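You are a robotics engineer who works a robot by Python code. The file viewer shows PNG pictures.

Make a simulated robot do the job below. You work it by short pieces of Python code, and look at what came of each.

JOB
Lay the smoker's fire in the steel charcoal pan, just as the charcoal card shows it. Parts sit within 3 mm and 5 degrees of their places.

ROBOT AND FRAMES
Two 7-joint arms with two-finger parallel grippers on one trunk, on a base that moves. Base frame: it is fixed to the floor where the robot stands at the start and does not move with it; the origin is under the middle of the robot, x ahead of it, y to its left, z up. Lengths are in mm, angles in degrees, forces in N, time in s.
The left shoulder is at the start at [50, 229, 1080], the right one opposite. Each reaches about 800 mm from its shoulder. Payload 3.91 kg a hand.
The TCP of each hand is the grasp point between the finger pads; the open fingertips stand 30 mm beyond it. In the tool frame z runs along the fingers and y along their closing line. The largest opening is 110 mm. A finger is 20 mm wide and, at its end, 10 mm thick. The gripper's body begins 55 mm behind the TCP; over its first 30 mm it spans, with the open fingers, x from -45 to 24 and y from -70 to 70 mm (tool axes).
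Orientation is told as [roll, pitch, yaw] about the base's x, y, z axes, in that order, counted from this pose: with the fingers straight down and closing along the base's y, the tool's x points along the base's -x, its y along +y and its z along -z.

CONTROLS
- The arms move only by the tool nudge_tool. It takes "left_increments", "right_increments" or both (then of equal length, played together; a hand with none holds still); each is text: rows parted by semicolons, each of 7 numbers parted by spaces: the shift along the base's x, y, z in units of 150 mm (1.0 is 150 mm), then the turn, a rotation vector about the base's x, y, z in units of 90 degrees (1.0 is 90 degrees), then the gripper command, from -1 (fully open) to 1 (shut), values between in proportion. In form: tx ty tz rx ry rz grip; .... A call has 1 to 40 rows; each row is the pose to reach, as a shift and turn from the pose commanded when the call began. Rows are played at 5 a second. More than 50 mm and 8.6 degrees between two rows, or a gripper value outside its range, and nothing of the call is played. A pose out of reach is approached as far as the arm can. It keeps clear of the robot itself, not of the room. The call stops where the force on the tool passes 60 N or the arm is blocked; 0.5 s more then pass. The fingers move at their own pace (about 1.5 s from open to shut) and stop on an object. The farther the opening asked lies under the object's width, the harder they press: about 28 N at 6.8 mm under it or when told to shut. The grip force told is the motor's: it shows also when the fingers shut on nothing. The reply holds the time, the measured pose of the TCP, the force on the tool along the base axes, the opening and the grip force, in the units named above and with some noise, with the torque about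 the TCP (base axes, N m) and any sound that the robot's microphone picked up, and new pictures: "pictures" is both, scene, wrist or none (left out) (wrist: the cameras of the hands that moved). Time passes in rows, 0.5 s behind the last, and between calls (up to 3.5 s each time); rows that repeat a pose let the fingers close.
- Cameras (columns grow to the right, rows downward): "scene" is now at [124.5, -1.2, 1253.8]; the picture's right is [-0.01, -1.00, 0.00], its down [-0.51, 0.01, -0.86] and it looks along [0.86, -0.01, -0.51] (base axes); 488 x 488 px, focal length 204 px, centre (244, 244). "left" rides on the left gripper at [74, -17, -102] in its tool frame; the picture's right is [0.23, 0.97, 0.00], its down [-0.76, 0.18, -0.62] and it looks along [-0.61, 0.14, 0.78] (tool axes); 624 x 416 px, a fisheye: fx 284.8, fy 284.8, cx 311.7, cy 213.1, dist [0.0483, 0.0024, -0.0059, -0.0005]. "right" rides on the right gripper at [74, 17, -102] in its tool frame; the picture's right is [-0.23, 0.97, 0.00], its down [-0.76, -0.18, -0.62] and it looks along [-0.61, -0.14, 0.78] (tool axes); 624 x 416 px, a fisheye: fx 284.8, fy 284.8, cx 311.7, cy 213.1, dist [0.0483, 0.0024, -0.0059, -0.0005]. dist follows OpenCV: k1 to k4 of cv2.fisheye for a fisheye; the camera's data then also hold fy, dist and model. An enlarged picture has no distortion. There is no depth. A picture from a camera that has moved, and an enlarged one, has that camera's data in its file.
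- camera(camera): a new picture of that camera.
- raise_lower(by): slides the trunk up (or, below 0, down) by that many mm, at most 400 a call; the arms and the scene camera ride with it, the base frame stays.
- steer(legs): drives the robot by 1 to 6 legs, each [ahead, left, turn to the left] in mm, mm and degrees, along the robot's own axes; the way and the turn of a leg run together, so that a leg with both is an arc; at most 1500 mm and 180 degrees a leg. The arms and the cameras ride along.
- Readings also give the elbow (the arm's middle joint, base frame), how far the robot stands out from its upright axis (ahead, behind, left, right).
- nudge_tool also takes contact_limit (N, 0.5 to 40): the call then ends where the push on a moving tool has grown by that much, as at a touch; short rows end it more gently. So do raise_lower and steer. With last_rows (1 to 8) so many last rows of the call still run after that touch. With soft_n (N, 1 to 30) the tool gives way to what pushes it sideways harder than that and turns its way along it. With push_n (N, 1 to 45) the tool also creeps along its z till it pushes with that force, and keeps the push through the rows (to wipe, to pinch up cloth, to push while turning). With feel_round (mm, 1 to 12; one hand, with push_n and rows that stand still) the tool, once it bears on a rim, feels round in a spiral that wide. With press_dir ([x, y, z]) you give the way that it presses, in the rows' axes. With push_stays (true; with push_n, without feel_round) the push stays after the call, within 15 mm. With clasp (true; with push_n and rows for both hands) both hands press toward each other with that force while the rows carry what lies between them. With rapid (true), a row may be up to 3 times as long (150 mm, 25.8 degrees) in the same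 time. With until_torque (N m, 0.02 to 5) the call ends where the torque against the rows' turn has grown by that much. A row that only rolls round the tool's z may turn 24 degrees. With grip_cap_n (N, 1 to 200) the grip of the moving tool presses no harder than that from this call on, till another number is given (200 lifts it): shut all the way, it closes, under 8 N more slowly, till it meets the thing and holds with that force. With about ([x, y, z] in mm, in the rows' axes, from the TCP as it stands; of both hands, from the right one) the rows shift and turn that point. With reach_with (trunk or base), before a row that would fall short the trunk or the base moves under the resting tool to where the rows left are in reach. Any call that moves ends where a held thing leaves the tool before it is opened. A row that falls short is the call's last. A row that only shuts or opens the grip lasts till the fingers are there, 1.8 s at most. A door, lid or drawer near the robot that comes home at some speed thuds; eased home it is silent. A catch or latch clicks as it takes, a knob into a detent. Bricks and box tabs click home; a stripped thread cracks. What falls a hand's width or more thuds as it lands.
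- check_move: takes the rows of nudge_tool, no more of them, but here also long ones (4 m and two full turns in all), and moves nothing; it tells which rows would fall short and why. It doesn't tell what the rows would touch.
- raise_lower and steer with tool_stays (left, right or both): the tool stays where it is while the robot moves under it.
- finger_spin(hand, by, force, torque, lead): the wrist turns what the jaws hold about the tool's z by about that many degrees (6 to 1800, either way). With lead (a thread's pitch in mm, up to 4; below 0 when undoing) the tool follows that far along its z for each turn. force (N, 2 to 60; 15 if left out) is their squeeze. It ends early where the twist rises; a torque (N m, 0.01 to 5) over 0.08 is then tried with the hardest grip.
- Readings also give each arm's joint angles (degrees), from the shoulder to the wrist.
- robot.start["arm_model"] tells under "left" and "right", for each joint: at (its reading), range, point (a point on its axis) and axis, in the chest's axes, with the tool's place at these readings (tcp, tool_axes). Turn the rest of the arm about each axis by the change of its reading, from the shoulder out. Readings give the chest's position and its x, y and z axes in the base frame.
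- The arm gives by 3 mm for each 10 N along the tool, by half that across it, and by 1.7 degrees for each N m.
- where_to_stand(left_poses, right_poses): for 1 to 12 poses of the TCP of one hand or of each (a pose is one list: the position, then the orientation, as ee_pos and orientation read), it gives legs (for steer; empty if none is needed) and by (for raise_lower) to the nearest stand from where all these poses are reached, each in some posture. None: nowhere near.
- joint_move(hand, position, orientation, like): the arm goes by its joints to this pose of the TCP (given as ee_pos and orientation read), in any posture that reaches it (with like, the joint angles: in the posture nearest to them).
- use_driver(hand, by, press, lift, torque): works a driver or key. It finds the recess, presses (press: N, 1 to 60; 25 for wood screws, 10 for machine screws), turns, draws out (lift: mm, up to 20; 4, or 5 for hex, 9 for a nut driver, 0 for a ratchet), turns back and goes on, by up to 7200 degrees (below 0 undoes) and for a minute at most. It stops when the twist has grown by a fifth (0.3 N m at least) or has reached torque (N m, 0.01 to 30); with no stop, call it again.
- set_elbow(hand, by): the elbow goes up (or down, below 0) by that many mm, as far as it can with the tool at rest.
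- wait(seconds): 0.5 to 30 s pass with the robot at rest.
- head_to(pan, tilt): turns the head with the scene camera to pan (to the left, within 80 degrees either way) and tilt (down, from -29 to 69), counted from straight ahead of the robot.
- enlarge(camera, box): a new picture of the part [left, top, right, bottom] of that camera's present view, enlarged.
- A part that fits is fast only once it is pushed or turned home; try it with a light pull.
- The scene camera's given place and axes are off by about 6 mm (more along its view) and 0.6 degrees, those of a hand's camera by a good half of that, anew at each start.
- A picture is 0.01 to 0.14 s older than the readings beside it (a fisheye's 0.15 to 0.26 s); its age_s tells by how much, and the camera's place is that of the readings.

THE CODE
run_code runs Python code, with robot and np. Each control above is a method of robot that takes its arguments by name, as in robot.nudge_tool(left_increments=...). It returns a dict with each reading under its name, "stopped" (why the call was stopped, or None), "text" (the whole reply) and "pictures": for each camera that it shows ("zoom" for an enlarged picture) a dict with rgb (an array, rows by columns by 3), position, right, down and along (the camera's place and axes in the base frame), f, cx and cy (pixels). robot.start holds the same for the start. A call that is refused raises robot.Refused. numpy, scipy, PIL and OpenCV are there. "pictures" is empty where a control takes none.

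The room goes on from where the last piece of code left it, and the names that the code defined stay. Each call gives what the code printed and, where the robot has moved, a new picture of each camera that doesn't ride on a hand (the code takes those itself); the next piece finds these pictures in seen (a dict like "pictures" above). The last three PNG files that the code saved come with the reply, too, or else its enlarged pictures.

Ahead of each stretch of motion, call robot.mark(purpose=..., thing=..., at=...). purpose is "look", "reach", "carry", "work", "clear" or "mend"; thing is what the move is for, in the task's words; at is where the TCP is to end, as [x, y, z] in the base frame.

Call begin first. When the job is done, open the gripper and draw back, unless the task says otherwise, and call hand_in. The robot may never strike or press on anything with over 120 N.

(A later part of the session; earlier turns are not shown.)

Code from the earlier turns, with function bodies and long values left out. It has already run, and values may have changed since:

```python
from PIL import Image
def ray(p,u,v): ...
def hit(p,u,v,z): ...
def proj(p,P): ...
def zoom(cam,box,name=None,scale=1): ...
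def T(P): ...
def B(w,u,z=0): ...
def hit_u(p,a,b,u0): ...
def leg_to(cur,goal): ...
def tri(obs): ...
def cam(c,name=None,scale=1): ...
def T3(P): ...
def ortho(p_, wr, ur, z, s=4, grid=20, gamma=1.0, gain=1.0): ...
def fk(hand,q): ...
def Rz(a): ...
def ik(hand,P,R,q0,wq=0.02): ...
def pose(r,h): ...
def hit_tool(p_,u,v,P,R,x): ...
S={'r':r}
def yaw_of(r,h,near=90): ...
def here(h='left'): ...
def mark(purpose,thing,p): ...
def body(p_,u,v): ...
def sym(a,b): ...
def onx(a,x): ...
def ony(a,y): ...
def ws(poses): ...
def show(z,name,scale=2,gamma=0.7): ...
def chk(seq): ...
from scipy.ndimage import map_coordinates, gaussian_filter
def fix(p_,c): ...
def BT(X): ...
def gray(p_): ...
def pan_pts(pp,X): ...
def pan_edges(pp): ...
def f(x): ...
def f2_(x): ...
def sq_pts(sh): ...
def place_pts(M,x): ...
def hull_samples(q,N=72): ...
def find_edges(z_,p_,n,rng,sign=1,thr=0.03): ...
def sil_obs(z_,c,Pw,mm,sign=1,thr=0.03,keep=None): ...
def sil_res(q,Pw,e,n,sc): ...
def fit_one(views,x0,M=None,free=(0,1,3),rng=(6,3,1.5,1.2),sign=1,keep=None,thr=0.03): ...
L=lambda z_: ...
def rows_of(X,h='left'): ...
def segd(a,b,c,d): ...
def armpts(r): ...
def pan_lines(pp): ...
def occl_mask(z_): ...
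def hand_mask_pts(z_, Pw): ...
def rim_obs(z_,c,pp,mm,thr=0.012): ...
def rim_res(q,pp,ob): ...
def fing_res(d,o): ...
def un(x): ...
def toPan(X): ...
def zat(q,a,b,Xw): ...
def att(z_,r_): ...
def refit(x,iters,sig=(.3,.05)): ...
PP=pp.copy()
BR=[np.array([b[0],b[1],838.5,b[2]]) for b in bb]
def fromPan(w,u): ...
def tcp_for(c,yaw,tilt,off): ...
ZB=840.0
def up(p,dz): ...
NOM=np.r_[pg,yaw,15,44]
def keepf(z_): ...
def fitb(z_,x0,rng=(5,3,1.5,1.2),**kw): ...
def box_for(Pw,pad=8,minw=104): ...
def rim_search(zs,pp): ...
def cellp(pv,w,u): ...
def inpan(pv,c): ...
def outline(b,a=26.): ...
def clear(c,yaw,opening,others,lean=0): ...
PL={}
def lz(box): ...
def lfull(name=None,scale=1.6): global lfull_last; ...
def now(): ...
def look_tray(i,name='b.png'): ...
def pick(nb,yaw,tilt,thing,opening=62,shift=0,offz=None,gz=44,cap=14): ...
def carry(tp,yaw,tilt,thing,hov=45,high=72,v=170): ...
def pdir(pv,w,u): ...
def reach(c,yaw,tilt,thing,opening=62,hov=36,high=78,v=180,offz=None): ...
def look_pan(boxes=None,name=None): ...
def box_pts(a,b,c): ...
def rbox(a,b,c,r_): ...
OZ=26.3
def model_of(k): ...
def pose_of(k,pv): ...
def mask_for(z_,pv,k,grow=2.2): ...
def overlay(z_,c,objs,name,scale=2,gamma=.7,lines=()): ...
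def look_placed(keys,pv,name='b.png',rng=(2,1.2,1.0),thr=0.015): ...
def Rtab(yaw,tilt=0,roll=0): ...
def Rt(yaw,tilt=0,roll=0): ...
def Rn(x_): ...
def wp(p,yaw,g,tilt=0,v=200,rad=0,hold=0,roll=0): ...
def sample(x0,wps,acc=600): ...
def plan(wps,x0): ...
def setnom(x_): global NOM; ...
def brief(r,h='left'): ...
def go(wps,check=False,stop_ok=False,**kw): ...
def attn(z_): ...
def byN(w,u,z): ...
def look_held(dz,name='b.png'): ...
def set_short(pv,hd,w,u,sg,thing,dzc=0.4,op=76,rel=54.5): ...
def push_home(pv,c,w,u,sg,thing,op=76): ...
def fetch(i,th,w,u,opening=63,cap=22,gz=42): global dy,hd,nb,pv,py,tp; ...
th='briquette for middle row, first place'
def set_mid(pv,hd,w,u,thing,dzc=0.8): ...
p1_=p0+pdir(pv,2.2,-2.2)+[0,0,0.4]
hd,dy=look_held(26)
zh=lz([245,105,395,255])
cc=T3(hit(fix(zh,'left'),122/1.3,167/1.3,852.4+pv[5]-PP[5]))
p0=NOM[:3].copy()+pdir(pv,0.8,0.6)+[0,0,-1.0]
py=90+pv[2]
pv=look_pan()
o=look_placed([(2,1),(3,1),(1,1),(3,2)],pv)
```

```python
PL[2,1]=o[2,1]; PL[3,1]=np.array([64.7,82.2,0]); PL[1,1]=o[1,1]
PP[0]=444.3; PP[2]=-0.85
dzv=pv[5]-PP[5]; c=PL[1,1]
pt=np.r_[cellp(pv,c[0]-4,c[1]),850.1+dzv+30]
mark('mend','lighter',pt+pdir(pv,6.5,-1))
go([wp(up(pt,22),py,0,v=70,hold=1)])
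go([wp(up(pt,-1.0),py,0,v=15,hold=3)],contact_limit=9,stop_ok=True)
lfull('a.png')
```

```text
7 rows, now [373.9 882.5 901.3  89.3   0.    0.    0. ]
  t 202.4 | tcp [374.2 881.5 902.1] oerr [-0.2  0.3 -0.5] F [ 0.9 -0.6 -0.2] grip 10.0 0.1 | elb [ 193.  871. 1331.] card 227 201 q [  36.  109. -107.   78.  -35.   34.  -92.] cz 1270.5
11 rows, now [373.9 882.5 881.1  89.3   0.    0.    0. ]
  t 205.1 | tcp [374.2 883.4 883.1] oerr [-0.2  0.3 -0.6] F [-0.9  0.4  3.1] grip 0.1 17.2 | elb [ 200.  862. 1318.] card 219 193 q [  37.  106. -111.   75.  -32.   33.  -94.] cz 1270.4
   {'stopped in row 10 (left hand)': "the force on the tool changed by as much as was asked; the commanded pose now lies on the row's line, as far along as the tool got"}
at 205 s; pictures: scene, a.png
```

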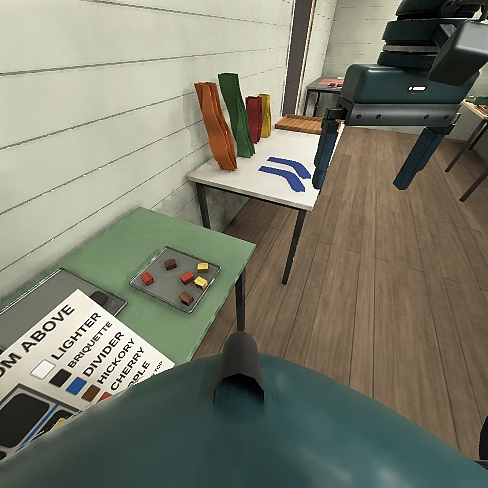

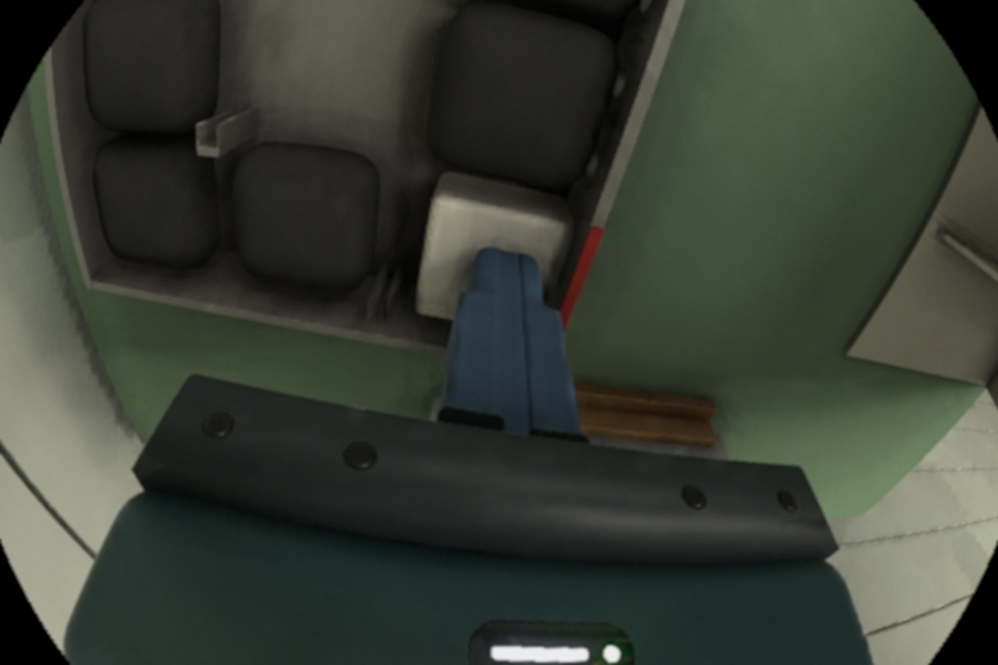

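```python
p0=NOM[:3].copy(); p1_=p0+pdir(pv,6.9,-1.2)+[0,0,-0.2]
go([wp(p1_,py,0,v=7,hold=1)],contact_limit=8,stop_ok=True)
pv=look_pan(); PL[1,1]=np.array([-61.5,81.3,0]); o=look_placed([(1,1)],pv,rng=(3,2,1.2,1.0))
```

```text
7 rows, now [380.7 881.3 880.9  89.3   0.    0.    0. ]
  t 206.7 | tcp [381.3 880.2 883.2] oerr [-0.2  0.3 -0.5] F [-0.4 -0.   2.9] grip 0.1 17.6 | elb [ 203.  863. 1315.] card 217 197 q [  37.  105. -111.   73.  -32.   34.  -94.] cz 1270.5
pan [444.64 798.74  -0.55 860.1 ] d [ 0.34 -0.52  0.3  -1.23] n [ 0 27 25 10  0 27 27 13] med 0.12
(1, 1) at [-60.6   82.5   -0.26] err [0.4 1.5] 40 0.03
at 207 s; pictures: scene, b.png
```

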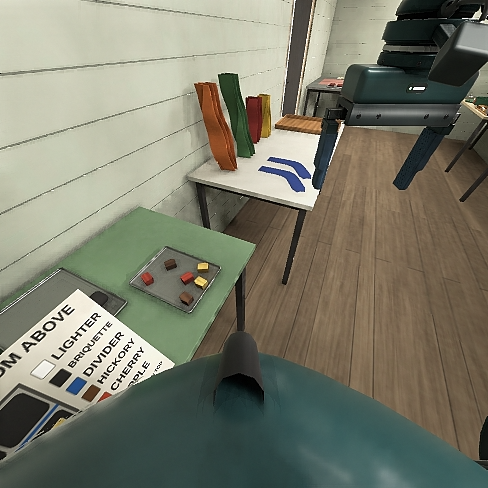

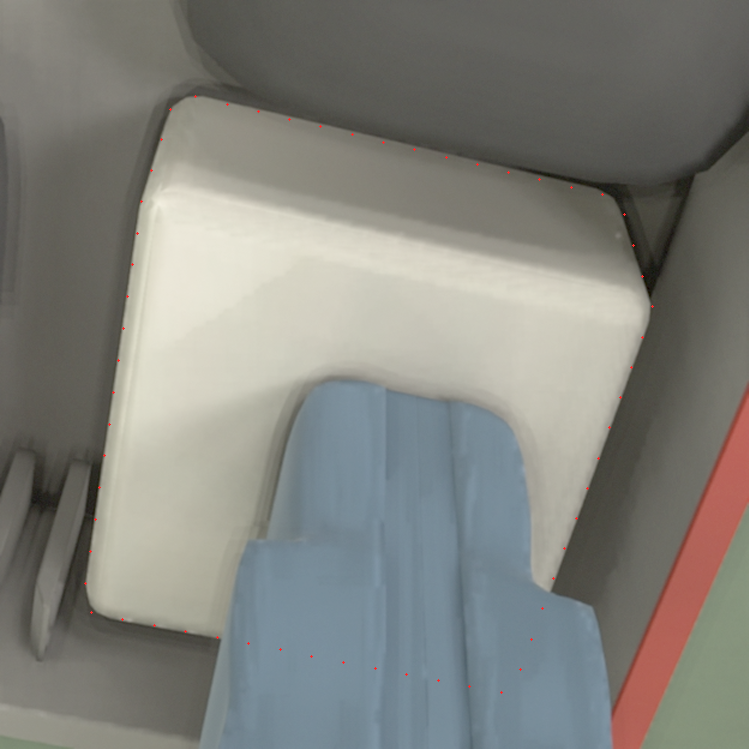

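```python
PL[1,1]=o[1,1]-[0,0.5,0]
RO=14; c=PL[3,1]; p0=NOM[:3].copy(); pvx=PP.copy(); pvx[5]-=0.5
pt=np.r_[cellp(pvx,c[0]+4,c[1]+2),855.7]-Rt(py,0,RO)@[0,7,30]
th='briquette for far row, first place'
mark('mend',th,pt+pdir(pv,-3.7,-1.2))
go([wp(up(p0,32),py,0,v=70,rad=14),wp(up(pt,26),py,0,v=110,rad=12,roll=RO),wp(up(pt,9),py,0,v=50,roll=RO)])
pv=look_pan(); o=look_placed([(3,1)],pv,name='c.png'); print(inpan(pv,NOM[:3]+Rt(py,0,RO)@[0,7,30]))
go([wp(up(pt,-3),py,0,v=8,hold=1,roll=RO)],contact_limit=4,stop_ok=True)
lfull('a.png'); pv=look_pan(); o=look_placed([(3,1)],pv)
```

```text
10 rows, now [513.8 882.4 895.5  89.3   0.    0.   14. ]
  t 209.1 | tcp [514.2 882.3 898.1] oerr [-0.1  0.3 -0.5] F [-0.1  0.1 -0.3] grip 0.1 17.0 | elb [ 230.  823. 1251.] card 175 194 q [  40.   90. -114.   40.  -15.   39. -108.] cz 1270.5
pan [443.16 797.2   -0.53 859.22] d [-1.14 -2.05  0.32 -2.11] n [ 0 13 30  1  0 11 33  6] med 0.11
(3, 1) at [64.62 82.29 -2.46] err [3.62 1.29] 33 0.13
[70.3  85.88]
9 rows, now [513.8 882.4 888.   89.3   0.    0.   14. ]
  t 211.3 | tcp [515.9 883.1 888.6] oerr [ 0.   0.3 -0.5] F [-0.2  0.3  0.6] grip 0.1 17.1 | elb [ 231.  815. 1240.] card 168 187 q [  38.   88. -115.   38.  -10.   39. -110.] cz 1270.4
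   {'stopped in row 8 (left hand)': "the force on the tool changed by as much as was asked; the commanded pose now lies on the row's line, as far along as the tool got"}
pan [442.99 797.72  -0.58 860.65] d [-1.31 -1.54  0.27 -0.68] n [ 0 15 20  3  0 15 19  3] med 0.08
(3, 1) at [64.05 82.66  2.5 ] err [3.05 1.66] 35 0.13
at 211 s; pictures: scene, c.png, a.png, b.png
```

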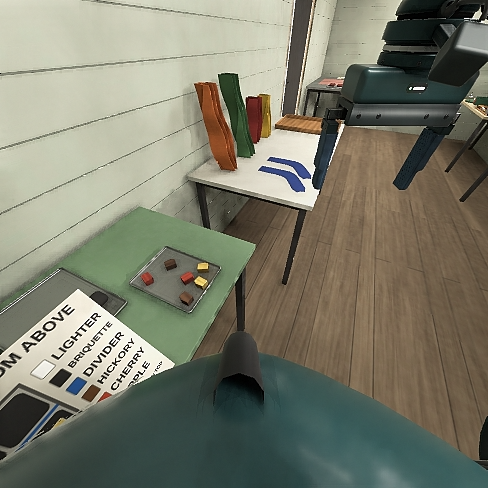

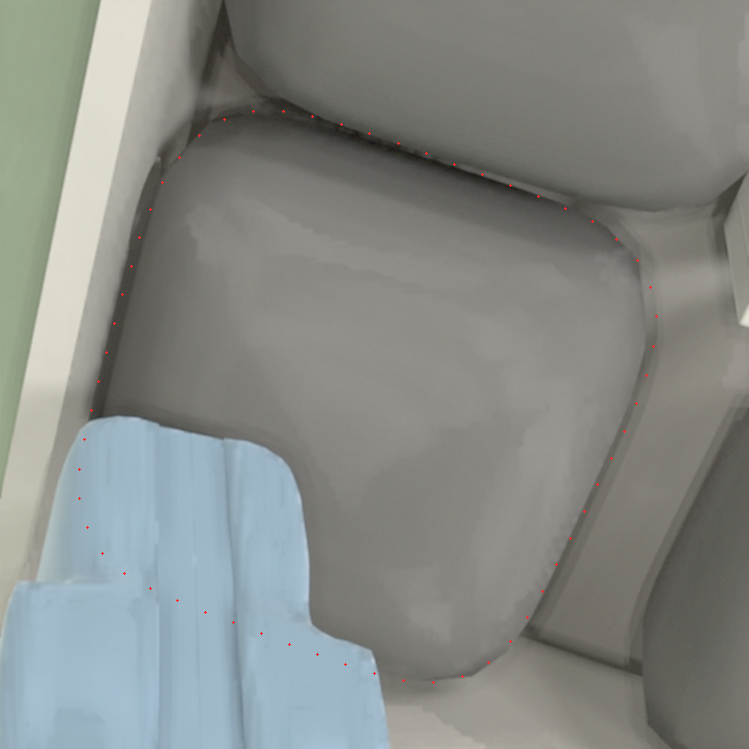

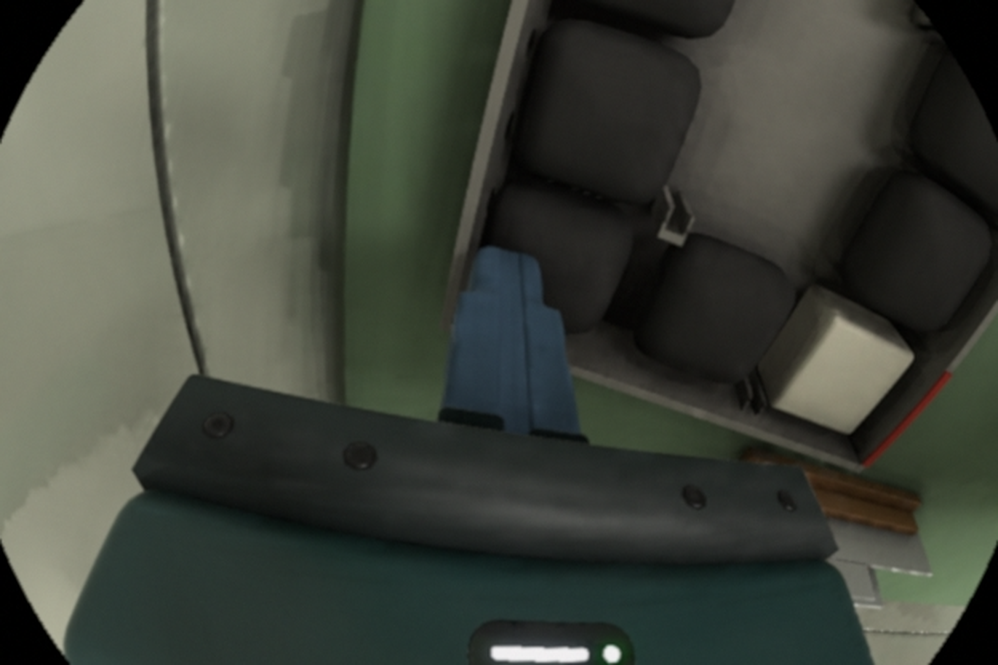

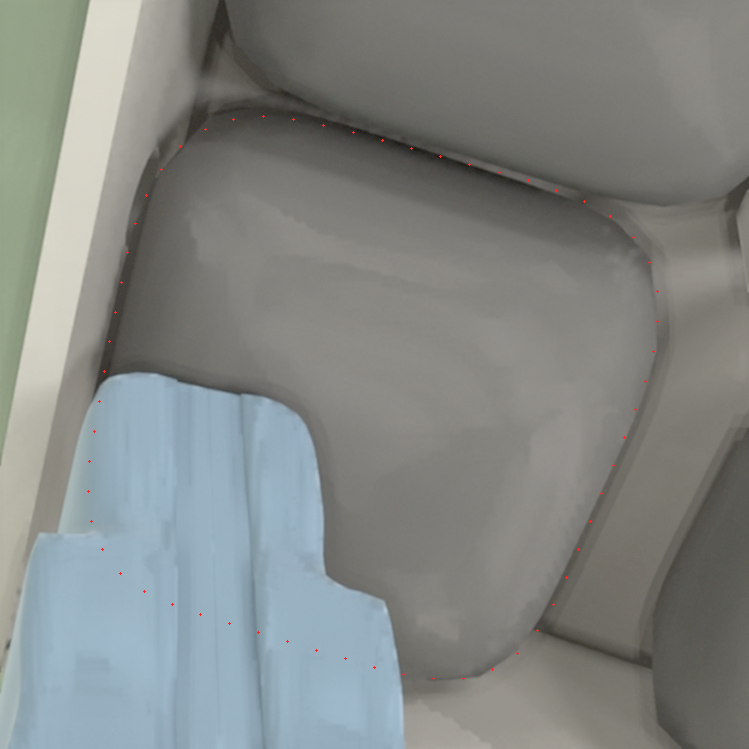

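```python
p0=NOM[:3].copy()+[0,0,-1.3]; p1_=p0+pdir(pv,-3.8,-1.4)
go([wp(p0,py,0,v=6,hold=1,roll=RO),wp(p1_,py,0,v=6,hold=1,roll=RO)],contact_limit=9,stop_ok=True)
pv=look_pan(); PL[3,1]=np.array([61.5,81.6,0]); o=look_placed([(3,1),(3,2)],pv,rng=(2.5,1.5,1.0))
```

```text
8 rows, now [510.  881.1 886.7  89.3   0.    0.   14. ]
  t 213.1 | tcp [510.8 881.  888.4] oerr [ 0.2 -0.1 -0.5] F [ 0.7 -0.4  3.6] grip 0.1 17.0 | elb [ 229.  819. 1247.] card 172 190 q [  39.   90. -115.   40.  -12.   37. -109.] cz 1270.5
pan [441.79 796.49  -0.75 860.11] d [-2.51 -2.77  0.1  -1.21] n [ 0 15 25  5  0 19 27  5] med 0.09
(3, 1) at [61.01 81.6   1.76] err [0.01 0.6 ] 32 0.21
(3, 2) at [62.54 28.06 -0.44] err [1.54 1.06] 41 0.12
at 213 s; pictures: scene, b.png
```

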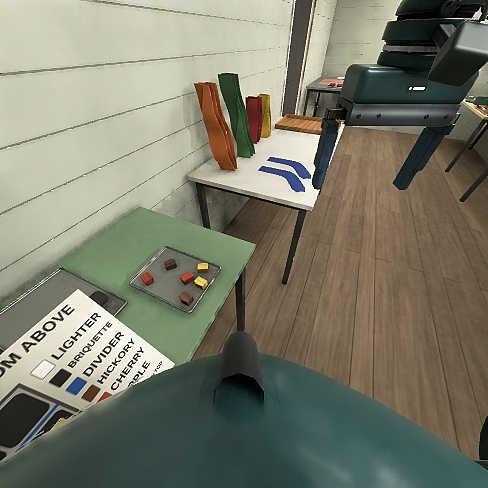

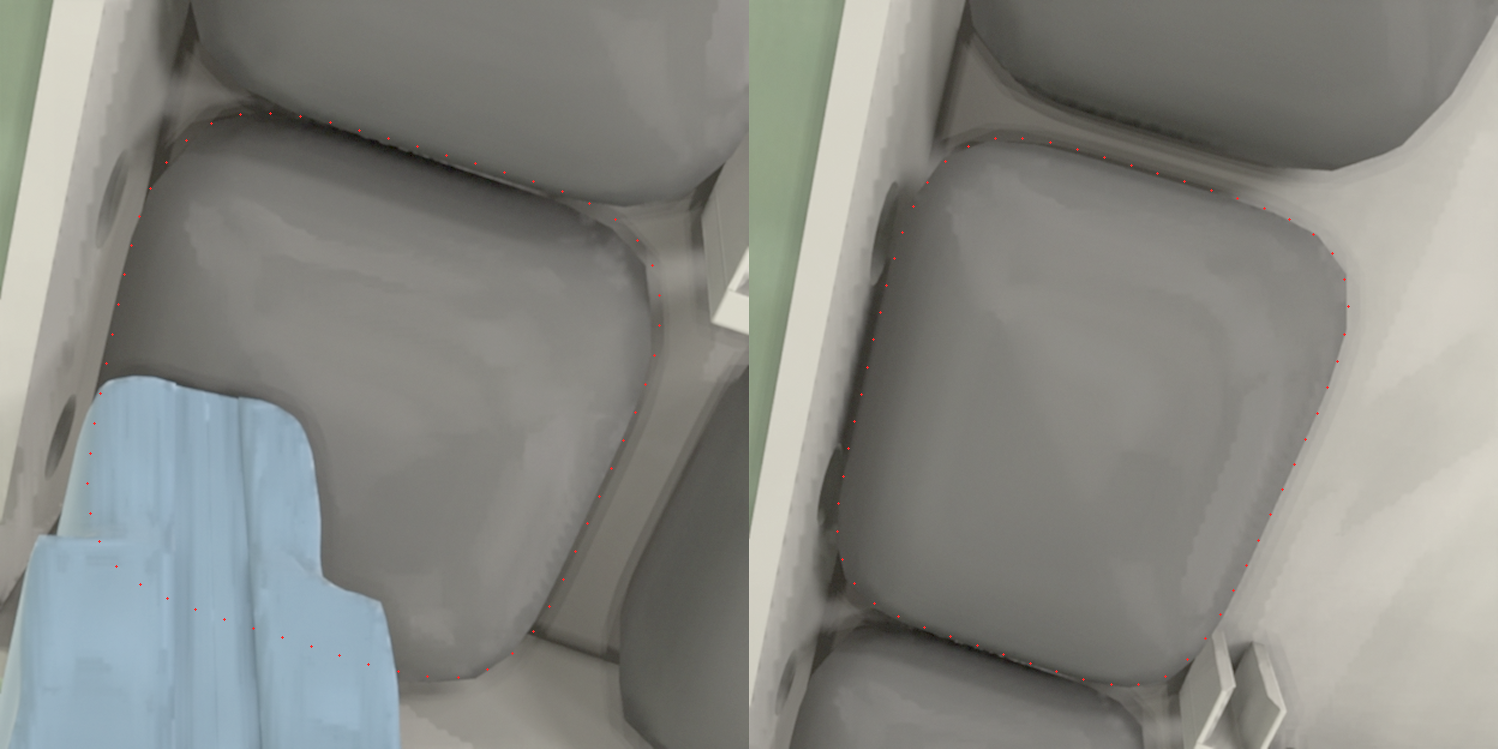

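```python
PL[3,1]=o[3,1]*[1,1,0]
th='briquette for middle row, second place'
b=BR[10]; yaw=90+b[3]; pg=tcp_for(b[:3],yaw,0,[0,0,OZ]); p0=NOM[:3].copy()
mark('reach',th,pg)
go([wp(up(p0,10),py,0,v=40,rad=4,roll=RO),wp(up(p0,55),py,15,v=110,rad=30,roll=RO),wp(up(pg,80),yaw,63,v=180,rad=34),wp(up(pg,36),yaw,63,v=70)])
nb=look_tray(10,name='c.png')
assert np.linalg.norm((nb-BR[10])[:2])<4
pick(nb,90+nb[3],0,th,opening=63,offz=OZ+0.5,cap=16,gz=43)
assert 47<S['r']['left_grip_width']<53
py=90+PP[2]; tp=tcp_for([*fromPan(0,27),ZB],py,0,[0,0,OZ])
carry(tp,py,0,th,hov=42)
lfull('a.png'); pv=look_pan(); hd,dy=look_held(OZ-0.5)
o=look_placed([(3,1),(3,2),(1,2),(1,1)],pv,name='c.png')
```

```text
16 rows, now [284.7 589.  900.8 102.3   0.   63.    0. ]
  t 216.8 | tcp [285.8 588.6 899. ] oerr [-0.2  0.3 -0.5] F [ 0.3 -0.6 -0.7] grip 65.7 0.0 | elb [ 234.  817. 1279.] card 193 147 q [ 14.  94. -53. 106. -98.  52.   3.] cz 1268.6
tray 10 [284.44 590.34 838.5   13.95] d [-0.28  1.33  0.    1.63] 66 0.2
11 rows, now [284.4 590.3 865.3 104.    0.   43.    0. ]
  t 220.1 | tcp [285.8 589.4 864.7] oerr [-0.2  0.3 -0.5] F [ 0.9 -0.1 -0.1] grip 50.0 16.7 | elb [ 232.  811. 1249.] card 173 138 q [  13.   89.  -54.  102. -101.   50.    5.] cz 1268.6
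15 rows, now [444.7 826.3 908.3  89.2   0.   43.    0. ]
  t 223.5 | tcp [445.5 826.3 907.5] oerr [-0.2 -0.1 -0.7] F [ 0.6 -0.4 -0.3] grip 50.0 16.8 | elb [ 218.  838. 1292.] card 202 216 q [ 29.  99. -90.  62. -42.  46. -85.] cz 1268.7
pan [443.28 799.3   -0.36 861.15] d [-1.02  0.05  0.49 -0.18] n [11 18  9 27 14 19 15 28] med 0.08
held [ -0.16   0.35 -25.8   -0.38] 43 0.17 | z free [  0.11  -0.48 -23.76  -1.17] 0.08
(3, 1) at [60.15 83.46  0.98] err [-0.85  2.46] 19 0.13
(3, 2) at [62.91 27.29 -1.5 ] err [1.91 0.29] 34 0.16
(1, 2) at [-63.08  24.84   3.82] err [-2.08 -2.16] 25 0.17
(1, 1) at [-60.89  82.86   0.04] err [0.11 1.86] 16 0.05
at 224 s; pictures: scene, a.png, b.png, c.png
```

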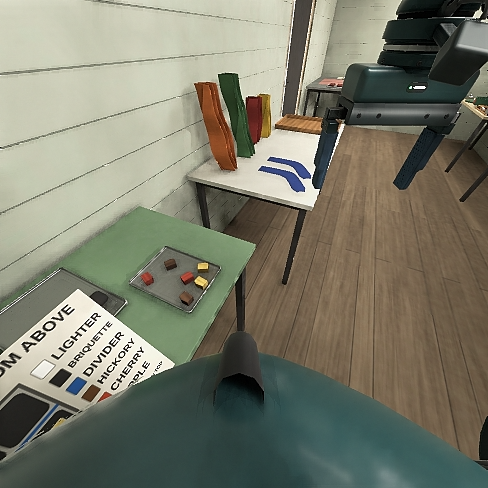

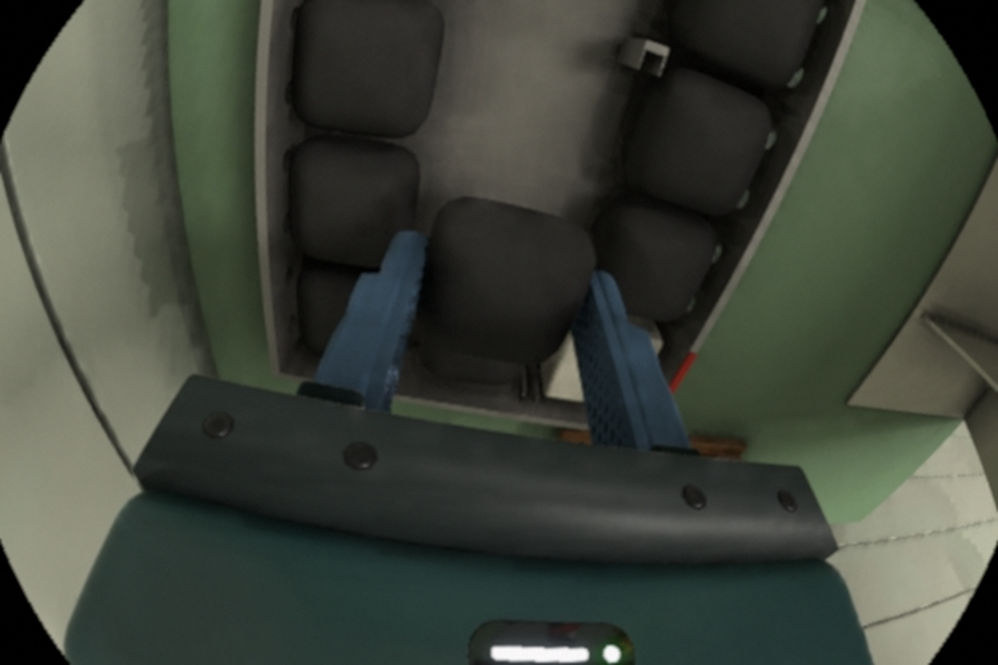

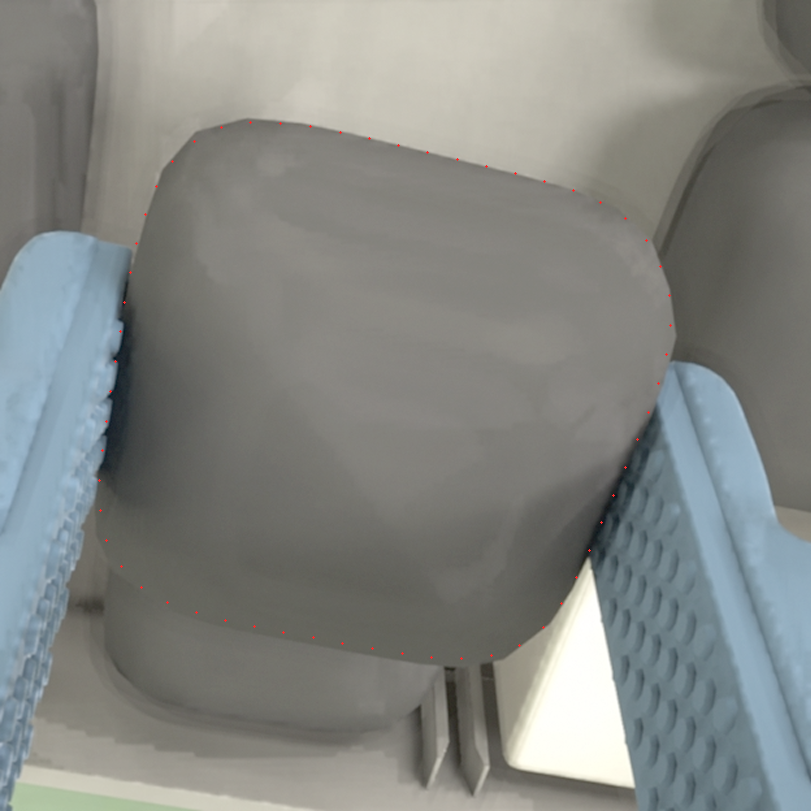

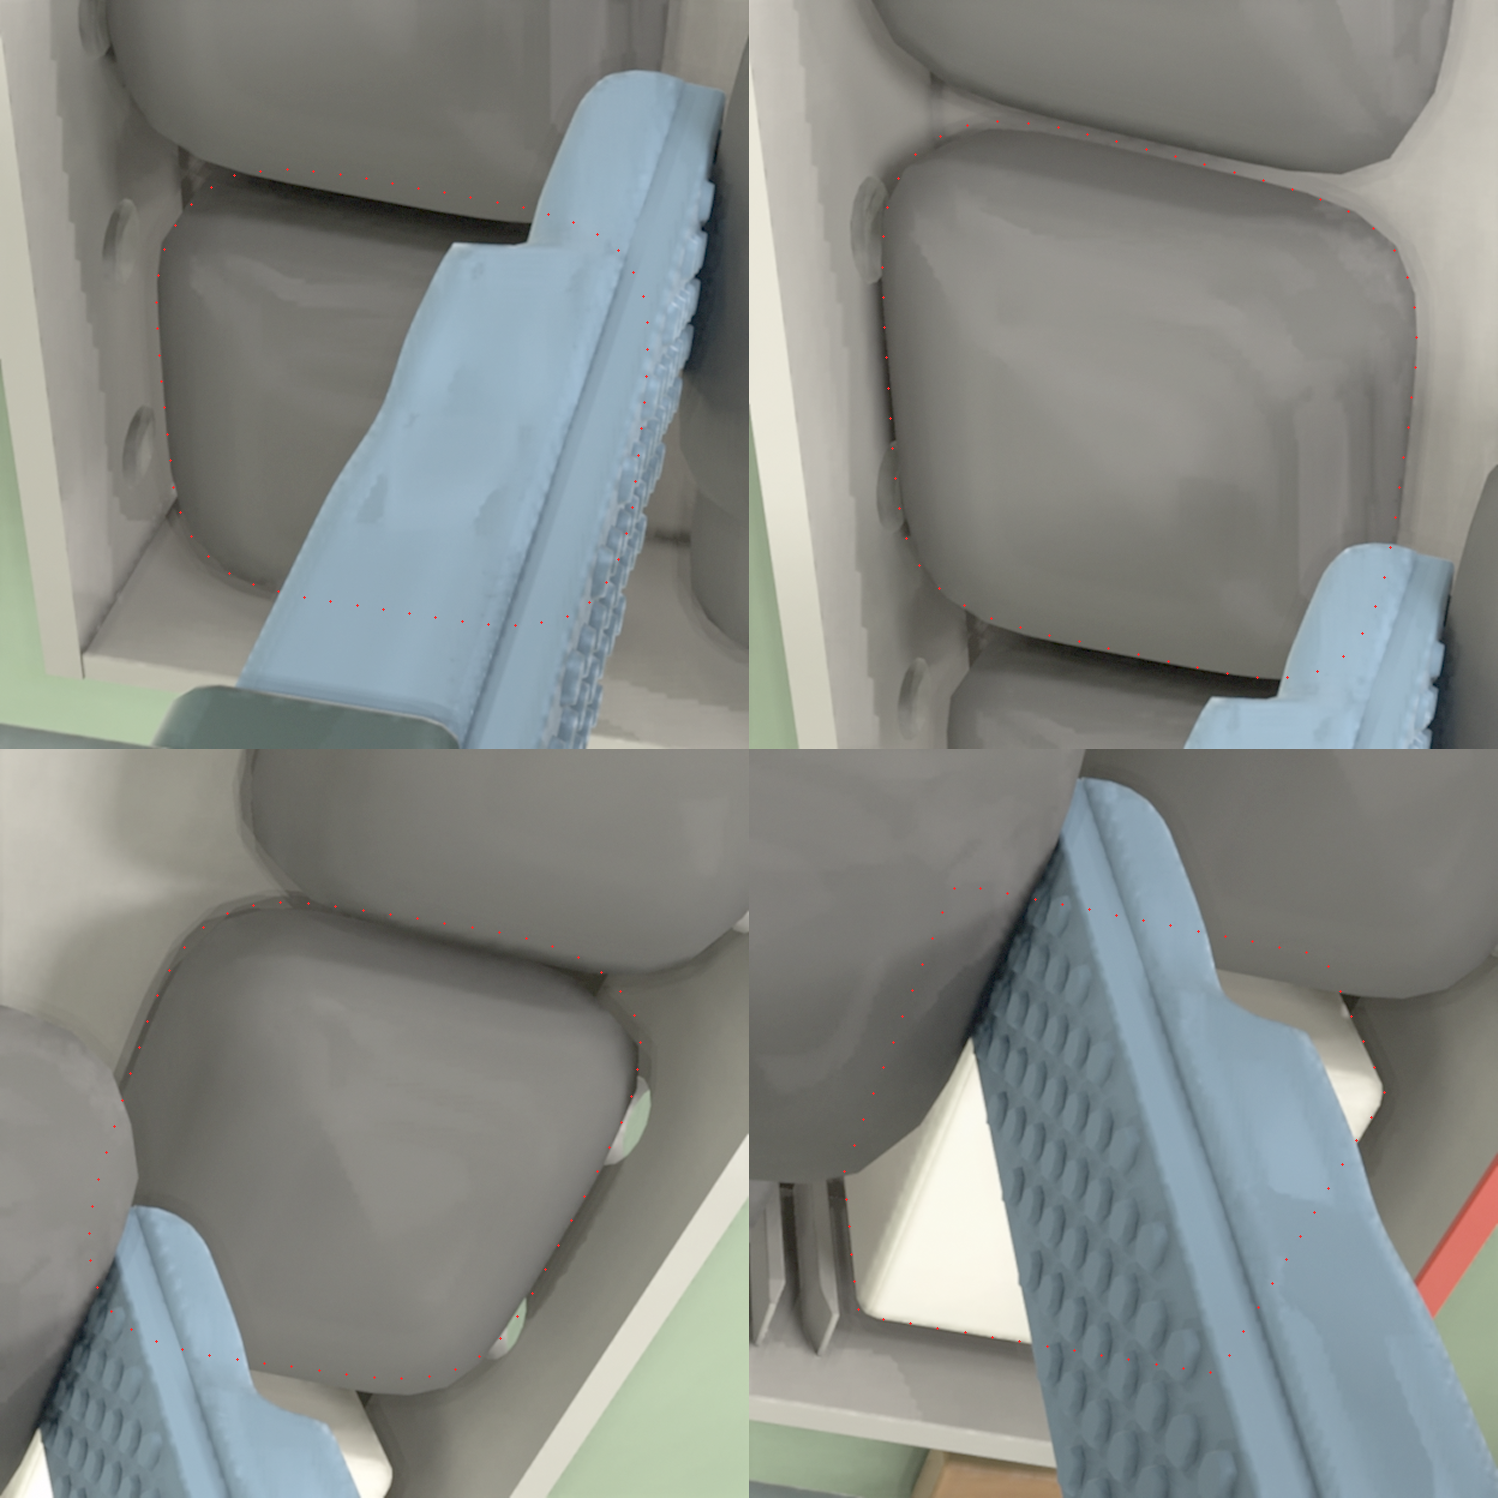

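```python
def lower_mid(pv,hd,w,u,thing,dzc=1.2):
    tp=np.r_[cellp(pv,w,u),ZB+pv[5]-PP[5]+dzc]-hd; py=90+pv[2]; g0=NOM[5]
    mark('carry',thing,tp)
    go([wp(up(tp,34),py,g0,0,v=25,rad=4),wp(up(tp,16),py,g0,0,v=25,rad=4),wp(tp,py,g0,0,v=16)],contact_limit=5,stop_ok=True)
    p2=look_pan(); c=NOM[:3]+hd; print('hand',inpan(p2,NOM),'briq',inpan(p2,c),'over floor',round(c[2]-(ZB+p2[5]-PP[5]),1)); return p2
hd=np.array([0.0,-0.1,-24.7])
pv=lower_mid(pv,hd,-0.2,26.9,th); lfull('a.png')
zh=lz([200,60,440,300]); show(zh,'b.png',1.8,.55)
```

```text
11 rows, now [443.3 826.3 865.7  89.6   0.   43.    0. ]
  t 226.1 | tcp [443.4 826.1 865.1] oerr [-0.1  0.  -0.8] F [-0.  -0.4 -1.3] grip 50.0 16.9 | elb [ 227.  825. 1264.] card 183 197 q [ 28.  93. -94.  56. -36.  43. -88.] cz 1268.7
pan [442.08 798.75  -0.43 859.7 ] d [-2.22 -0.5   0.42 -1.63] n [ 0 20  0 19 10 21  0 19] med 0.08
hand [ 0.96 27.56] briq [ 0.96 27.46] over floor 2.7
at 226 s; pictures: scene, a.png, b.png
```

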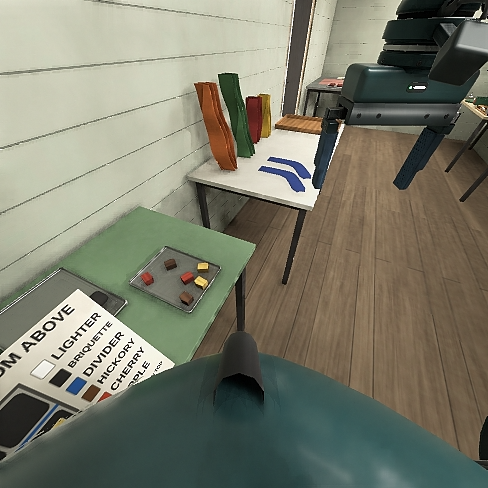

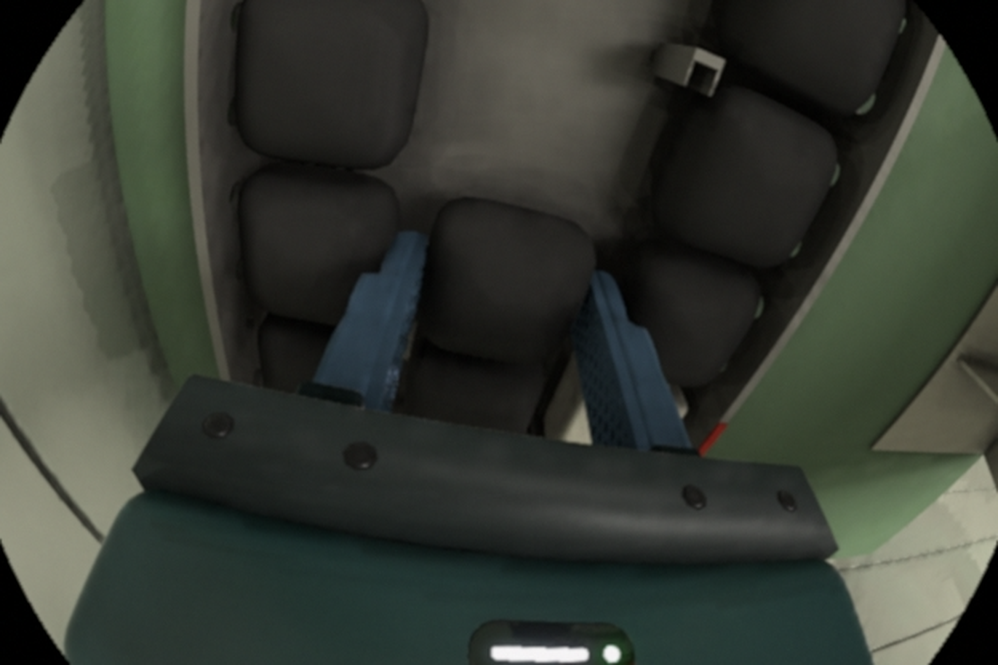

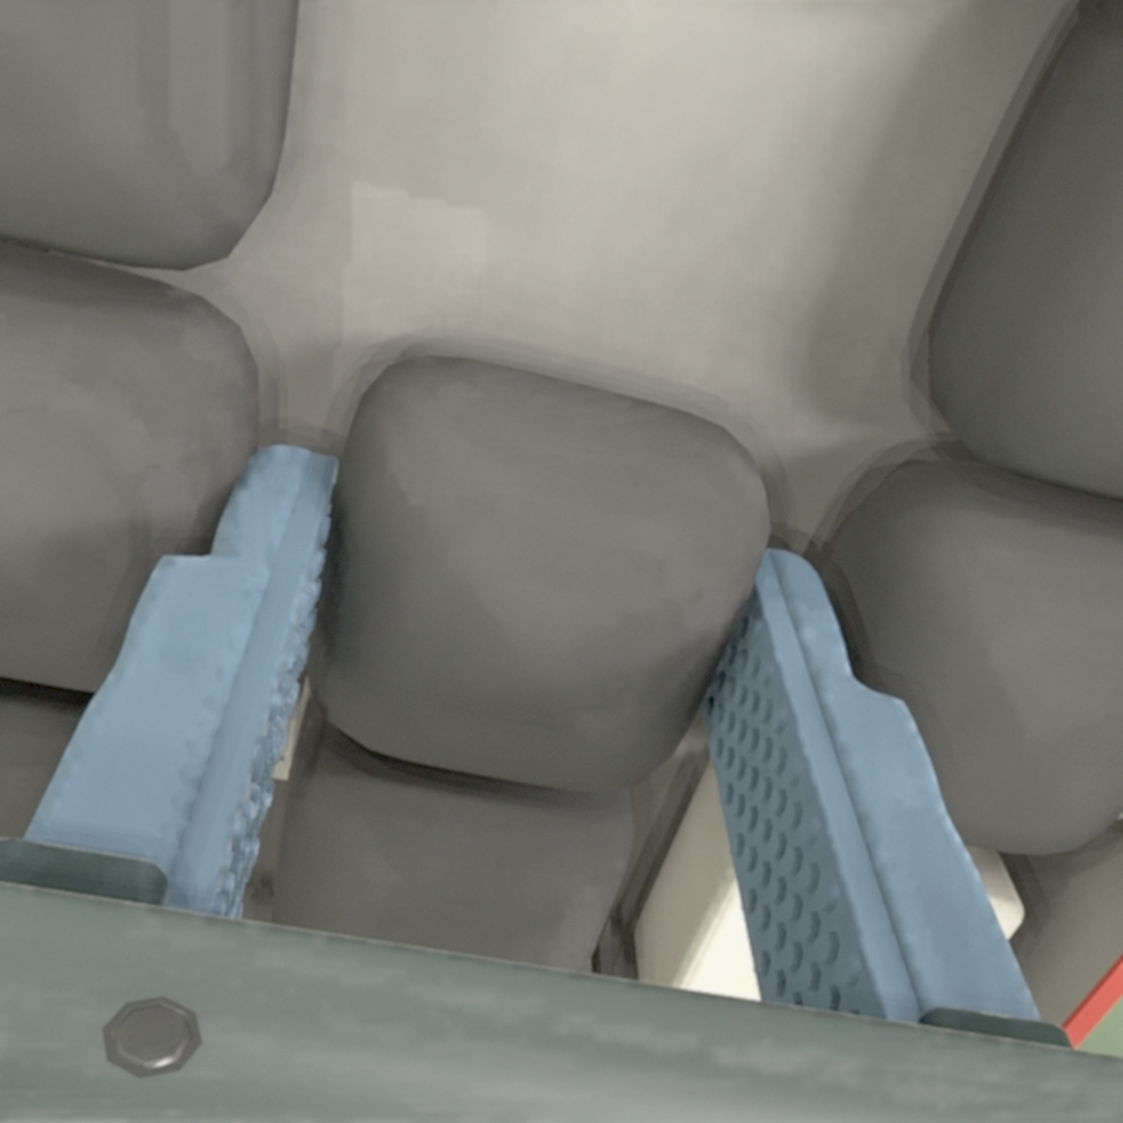

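```python
def finish_mid(pv,hd,w,u,thing):
    py=NOM[3]; g0=NOM[5]
    for i in range(2):
        c=NOM[:3]+hd; e=np.array([w,u])-inpan(pv,c); dz=c[2]-(ZB+pv[5]-PP[5])
        if abs(e[0])<0.55 and abs(e[1])<1.0 and dz<2.2: break
        e[0]+=0.3*np.sign(e[0])*(abs(e[0])>0.55)
        go([wp(NOM[:3]+pdir(pv,*e)-[0,0,max(0,dz-1.2)],py,g0,v=6)],contact_limit=5,stop_ok=True)
        pv=look_pan(); c=NOM[:3]+hd; print('briq',inpan(pv,c),'over floor',round(c[2]-(ZB+pv[5]-PP[5]),1))
    p0=NOM[:3].copy(); rel=max(54.2,S['r']['left_grip_width']+4.0)
    mark('clear',thing,up(p0,36))
    go([wp(p0,py,rel,hold=1),wp(up(p0,14),py,rel,v=20,rad=3),wp(up(p0,36),py,rel,v=25)],contact_limit=6)
finish_mid(pv,hd,-0.2,26.9,th)
lfull('a.png'); pv=look_pan(); PL[2,2]=np.array([0,27.,0]); o=look_placed([(2,2),(3,2),(1,2),(2,1)],pv)
```

```text
2 rows, now [441.8 825.8 864.3  89.6   0.   43.    0. ]
  t 226.6 | tcp [442.7 826.3 865.2] oerr [-0.  -0.1 -0.8] F [ 0.5 -0.4  0.9] grip 50.0 16.3 | elb [ 227.  825. 1264.] card 183 197 q [ 28.  93. -94.  56. -37.  43. -88.] cz 1268.7
pan [441.22 798.55  -0.44 860.65] d [-3.08 -0.71  0.41 -0.68] n [ 0 20  0 20  9 21  0 20] med 0.08
briq [ 0.36 27.11] over floor 0.3
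1 rows, now [440.9 825.6 864.3  89.6   0.   43.    0. ]
  t 227.2 | tcp [441.5 826.  864.4] oerr [-0.1 -0.1 -0.8] F [1.1 0.1 2.9] grip 50.0 16.0 | elb [ 227.  826. 1266.] card 185 198 q [ 28.  93. -94.  57. -36.  42. -88.] cz 1268.7
pan [441.4  798.73  -0.45 860.67] d [-2.9  -0.52  0.4  -0.66] n [ 0 20  0 20  9 21  0 20] med 0.09
briq [-0.69 26.72] over floor 0.2
10 rows, now [440.9 825.6 900.3  89.6   0.   54.2   0. ]
  t 229.6 | tcp [439.7 824.9 899.3] oerr [-0.3  0.4 -0.7] F [-0.1  0.3  0.3] grip 54.4 0.0 | elb [ 219.  837. 1294.] card 203 215 q [ 28.  99. -91.  62. -41.  45. -85.] cz 1268.7
pan [443.5  799.27  -0.5  864.02] d [-0.8   0.01  0.35  2.69] n [ 0 23  0 21  0 25  0 22] med 0.13
(2, 2) at [-1.79 26.91 -0.88] err [-1.79 -0.09] 42 0.07
(3, 2) at [64.79 27.81 -0.29] err [3.79 0.81] 32 0.14
(1, 2) at [-61.09  26.6    1.48] err [-0.09 -0.4 ] 10 0.31
(2, 1) at [-0.35 83.29 -6.52] err [-0.35  2.29] 33 0.25
at 230 s; pictures: scene, a.png, b.png
```

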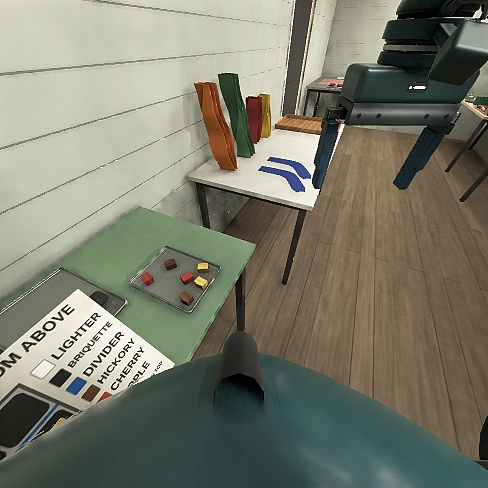

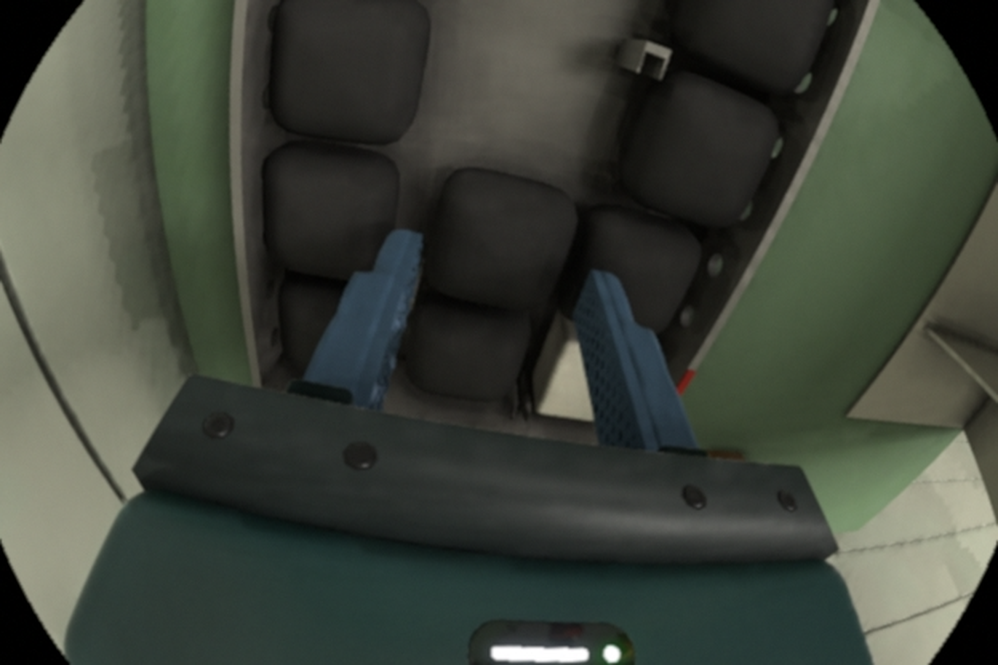

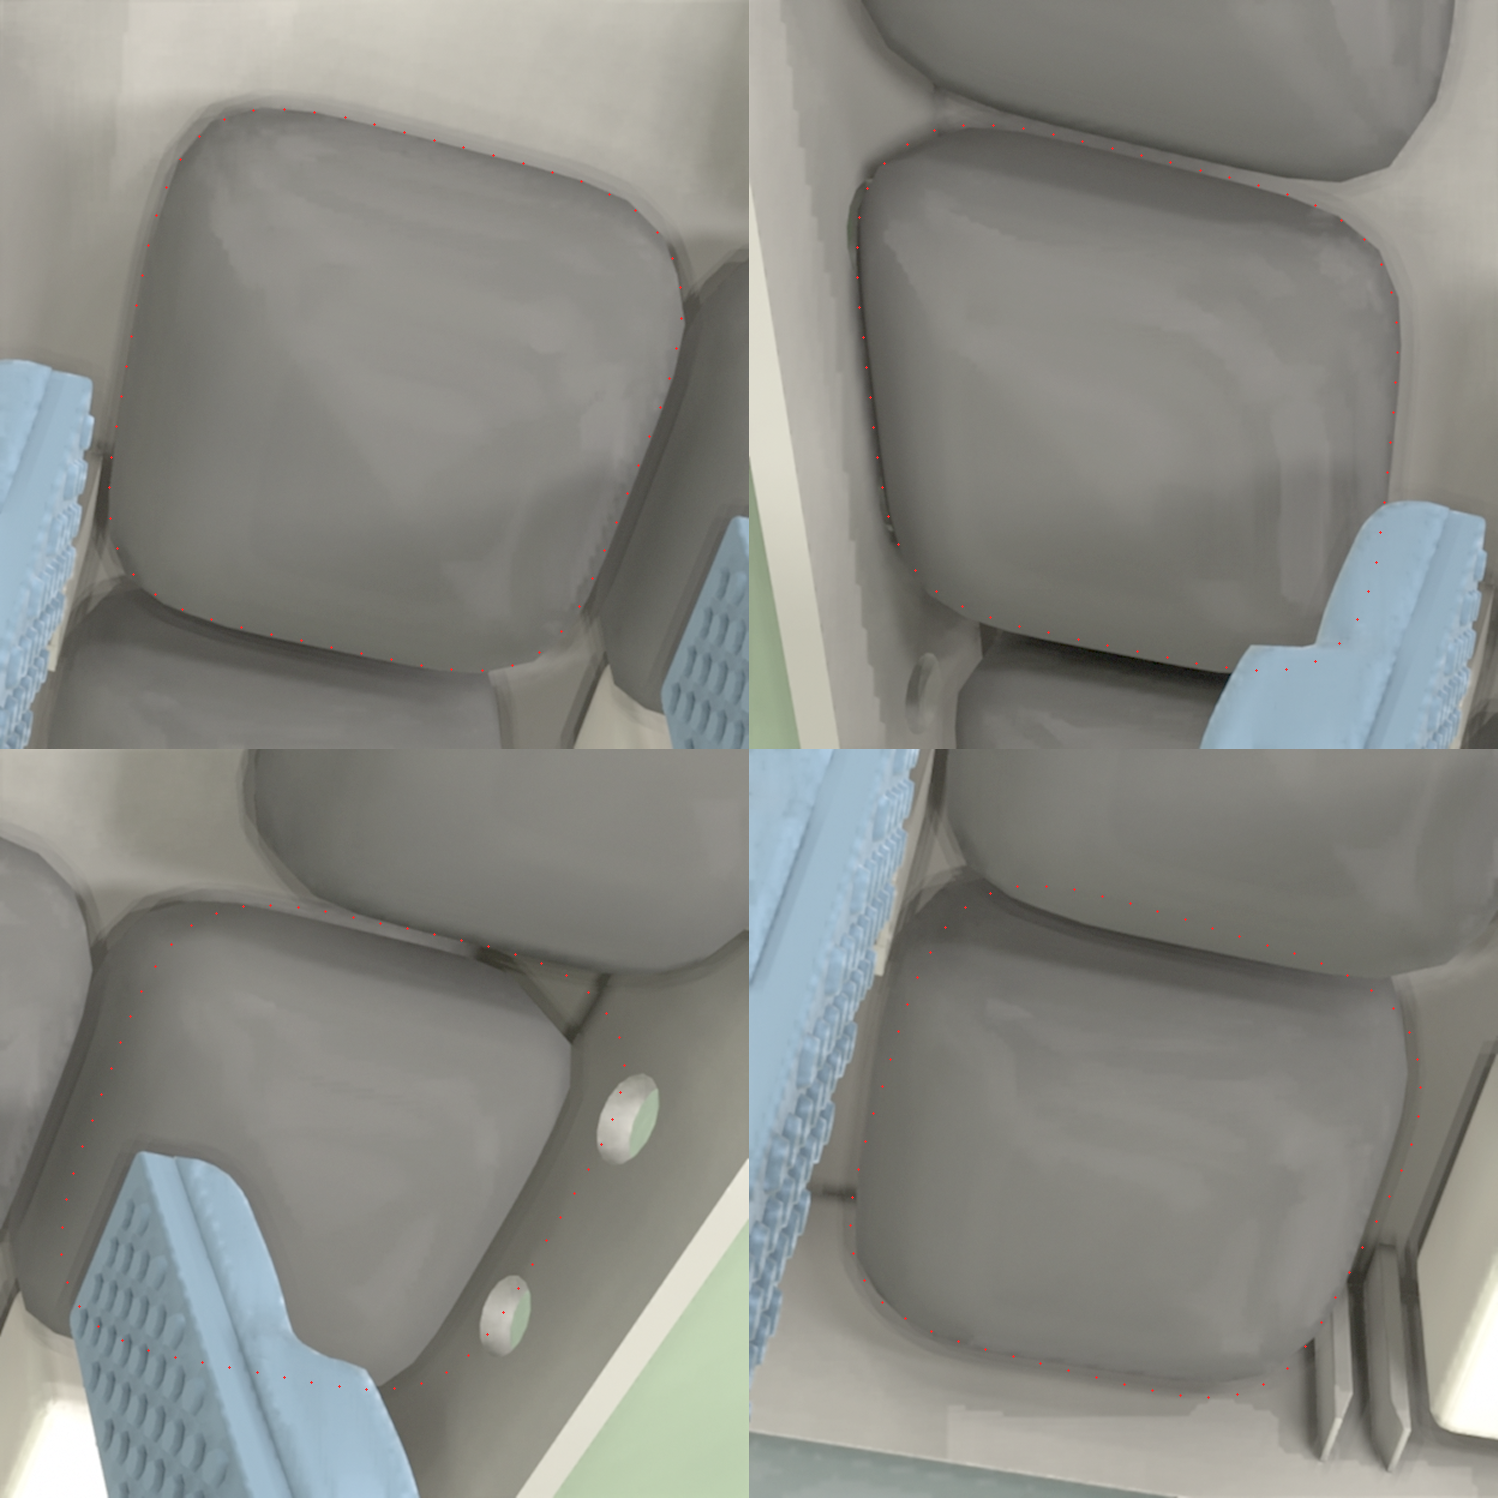

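```python
def chroma(z_,sg=1.6):
    im=gaussian_filter(z_['rgb'].astype(float),(sg,sg,0)); return np.log((im[...,1]+2)/(im[...,2]+2))
z_=lz([150,40,460,350]); c=chroma(z_); print(np.percentile(c,[2,20,50,80,98]))
a=np.clip((c-0.0)/0.22,0,1)*255
Image.fromarray(np.hstack([np.dstack([a]*3).astype(np.uint8),np.clip(255*(z_['rgb']/255.)**.55,0,255).astype(np.uint8)])).resize((1872,936),Image.LANCZOS).save('a.png')
```

```text
[-0.16  0.06  0.09  0.12  0.33]
at 230 s; pictures: a.png
```

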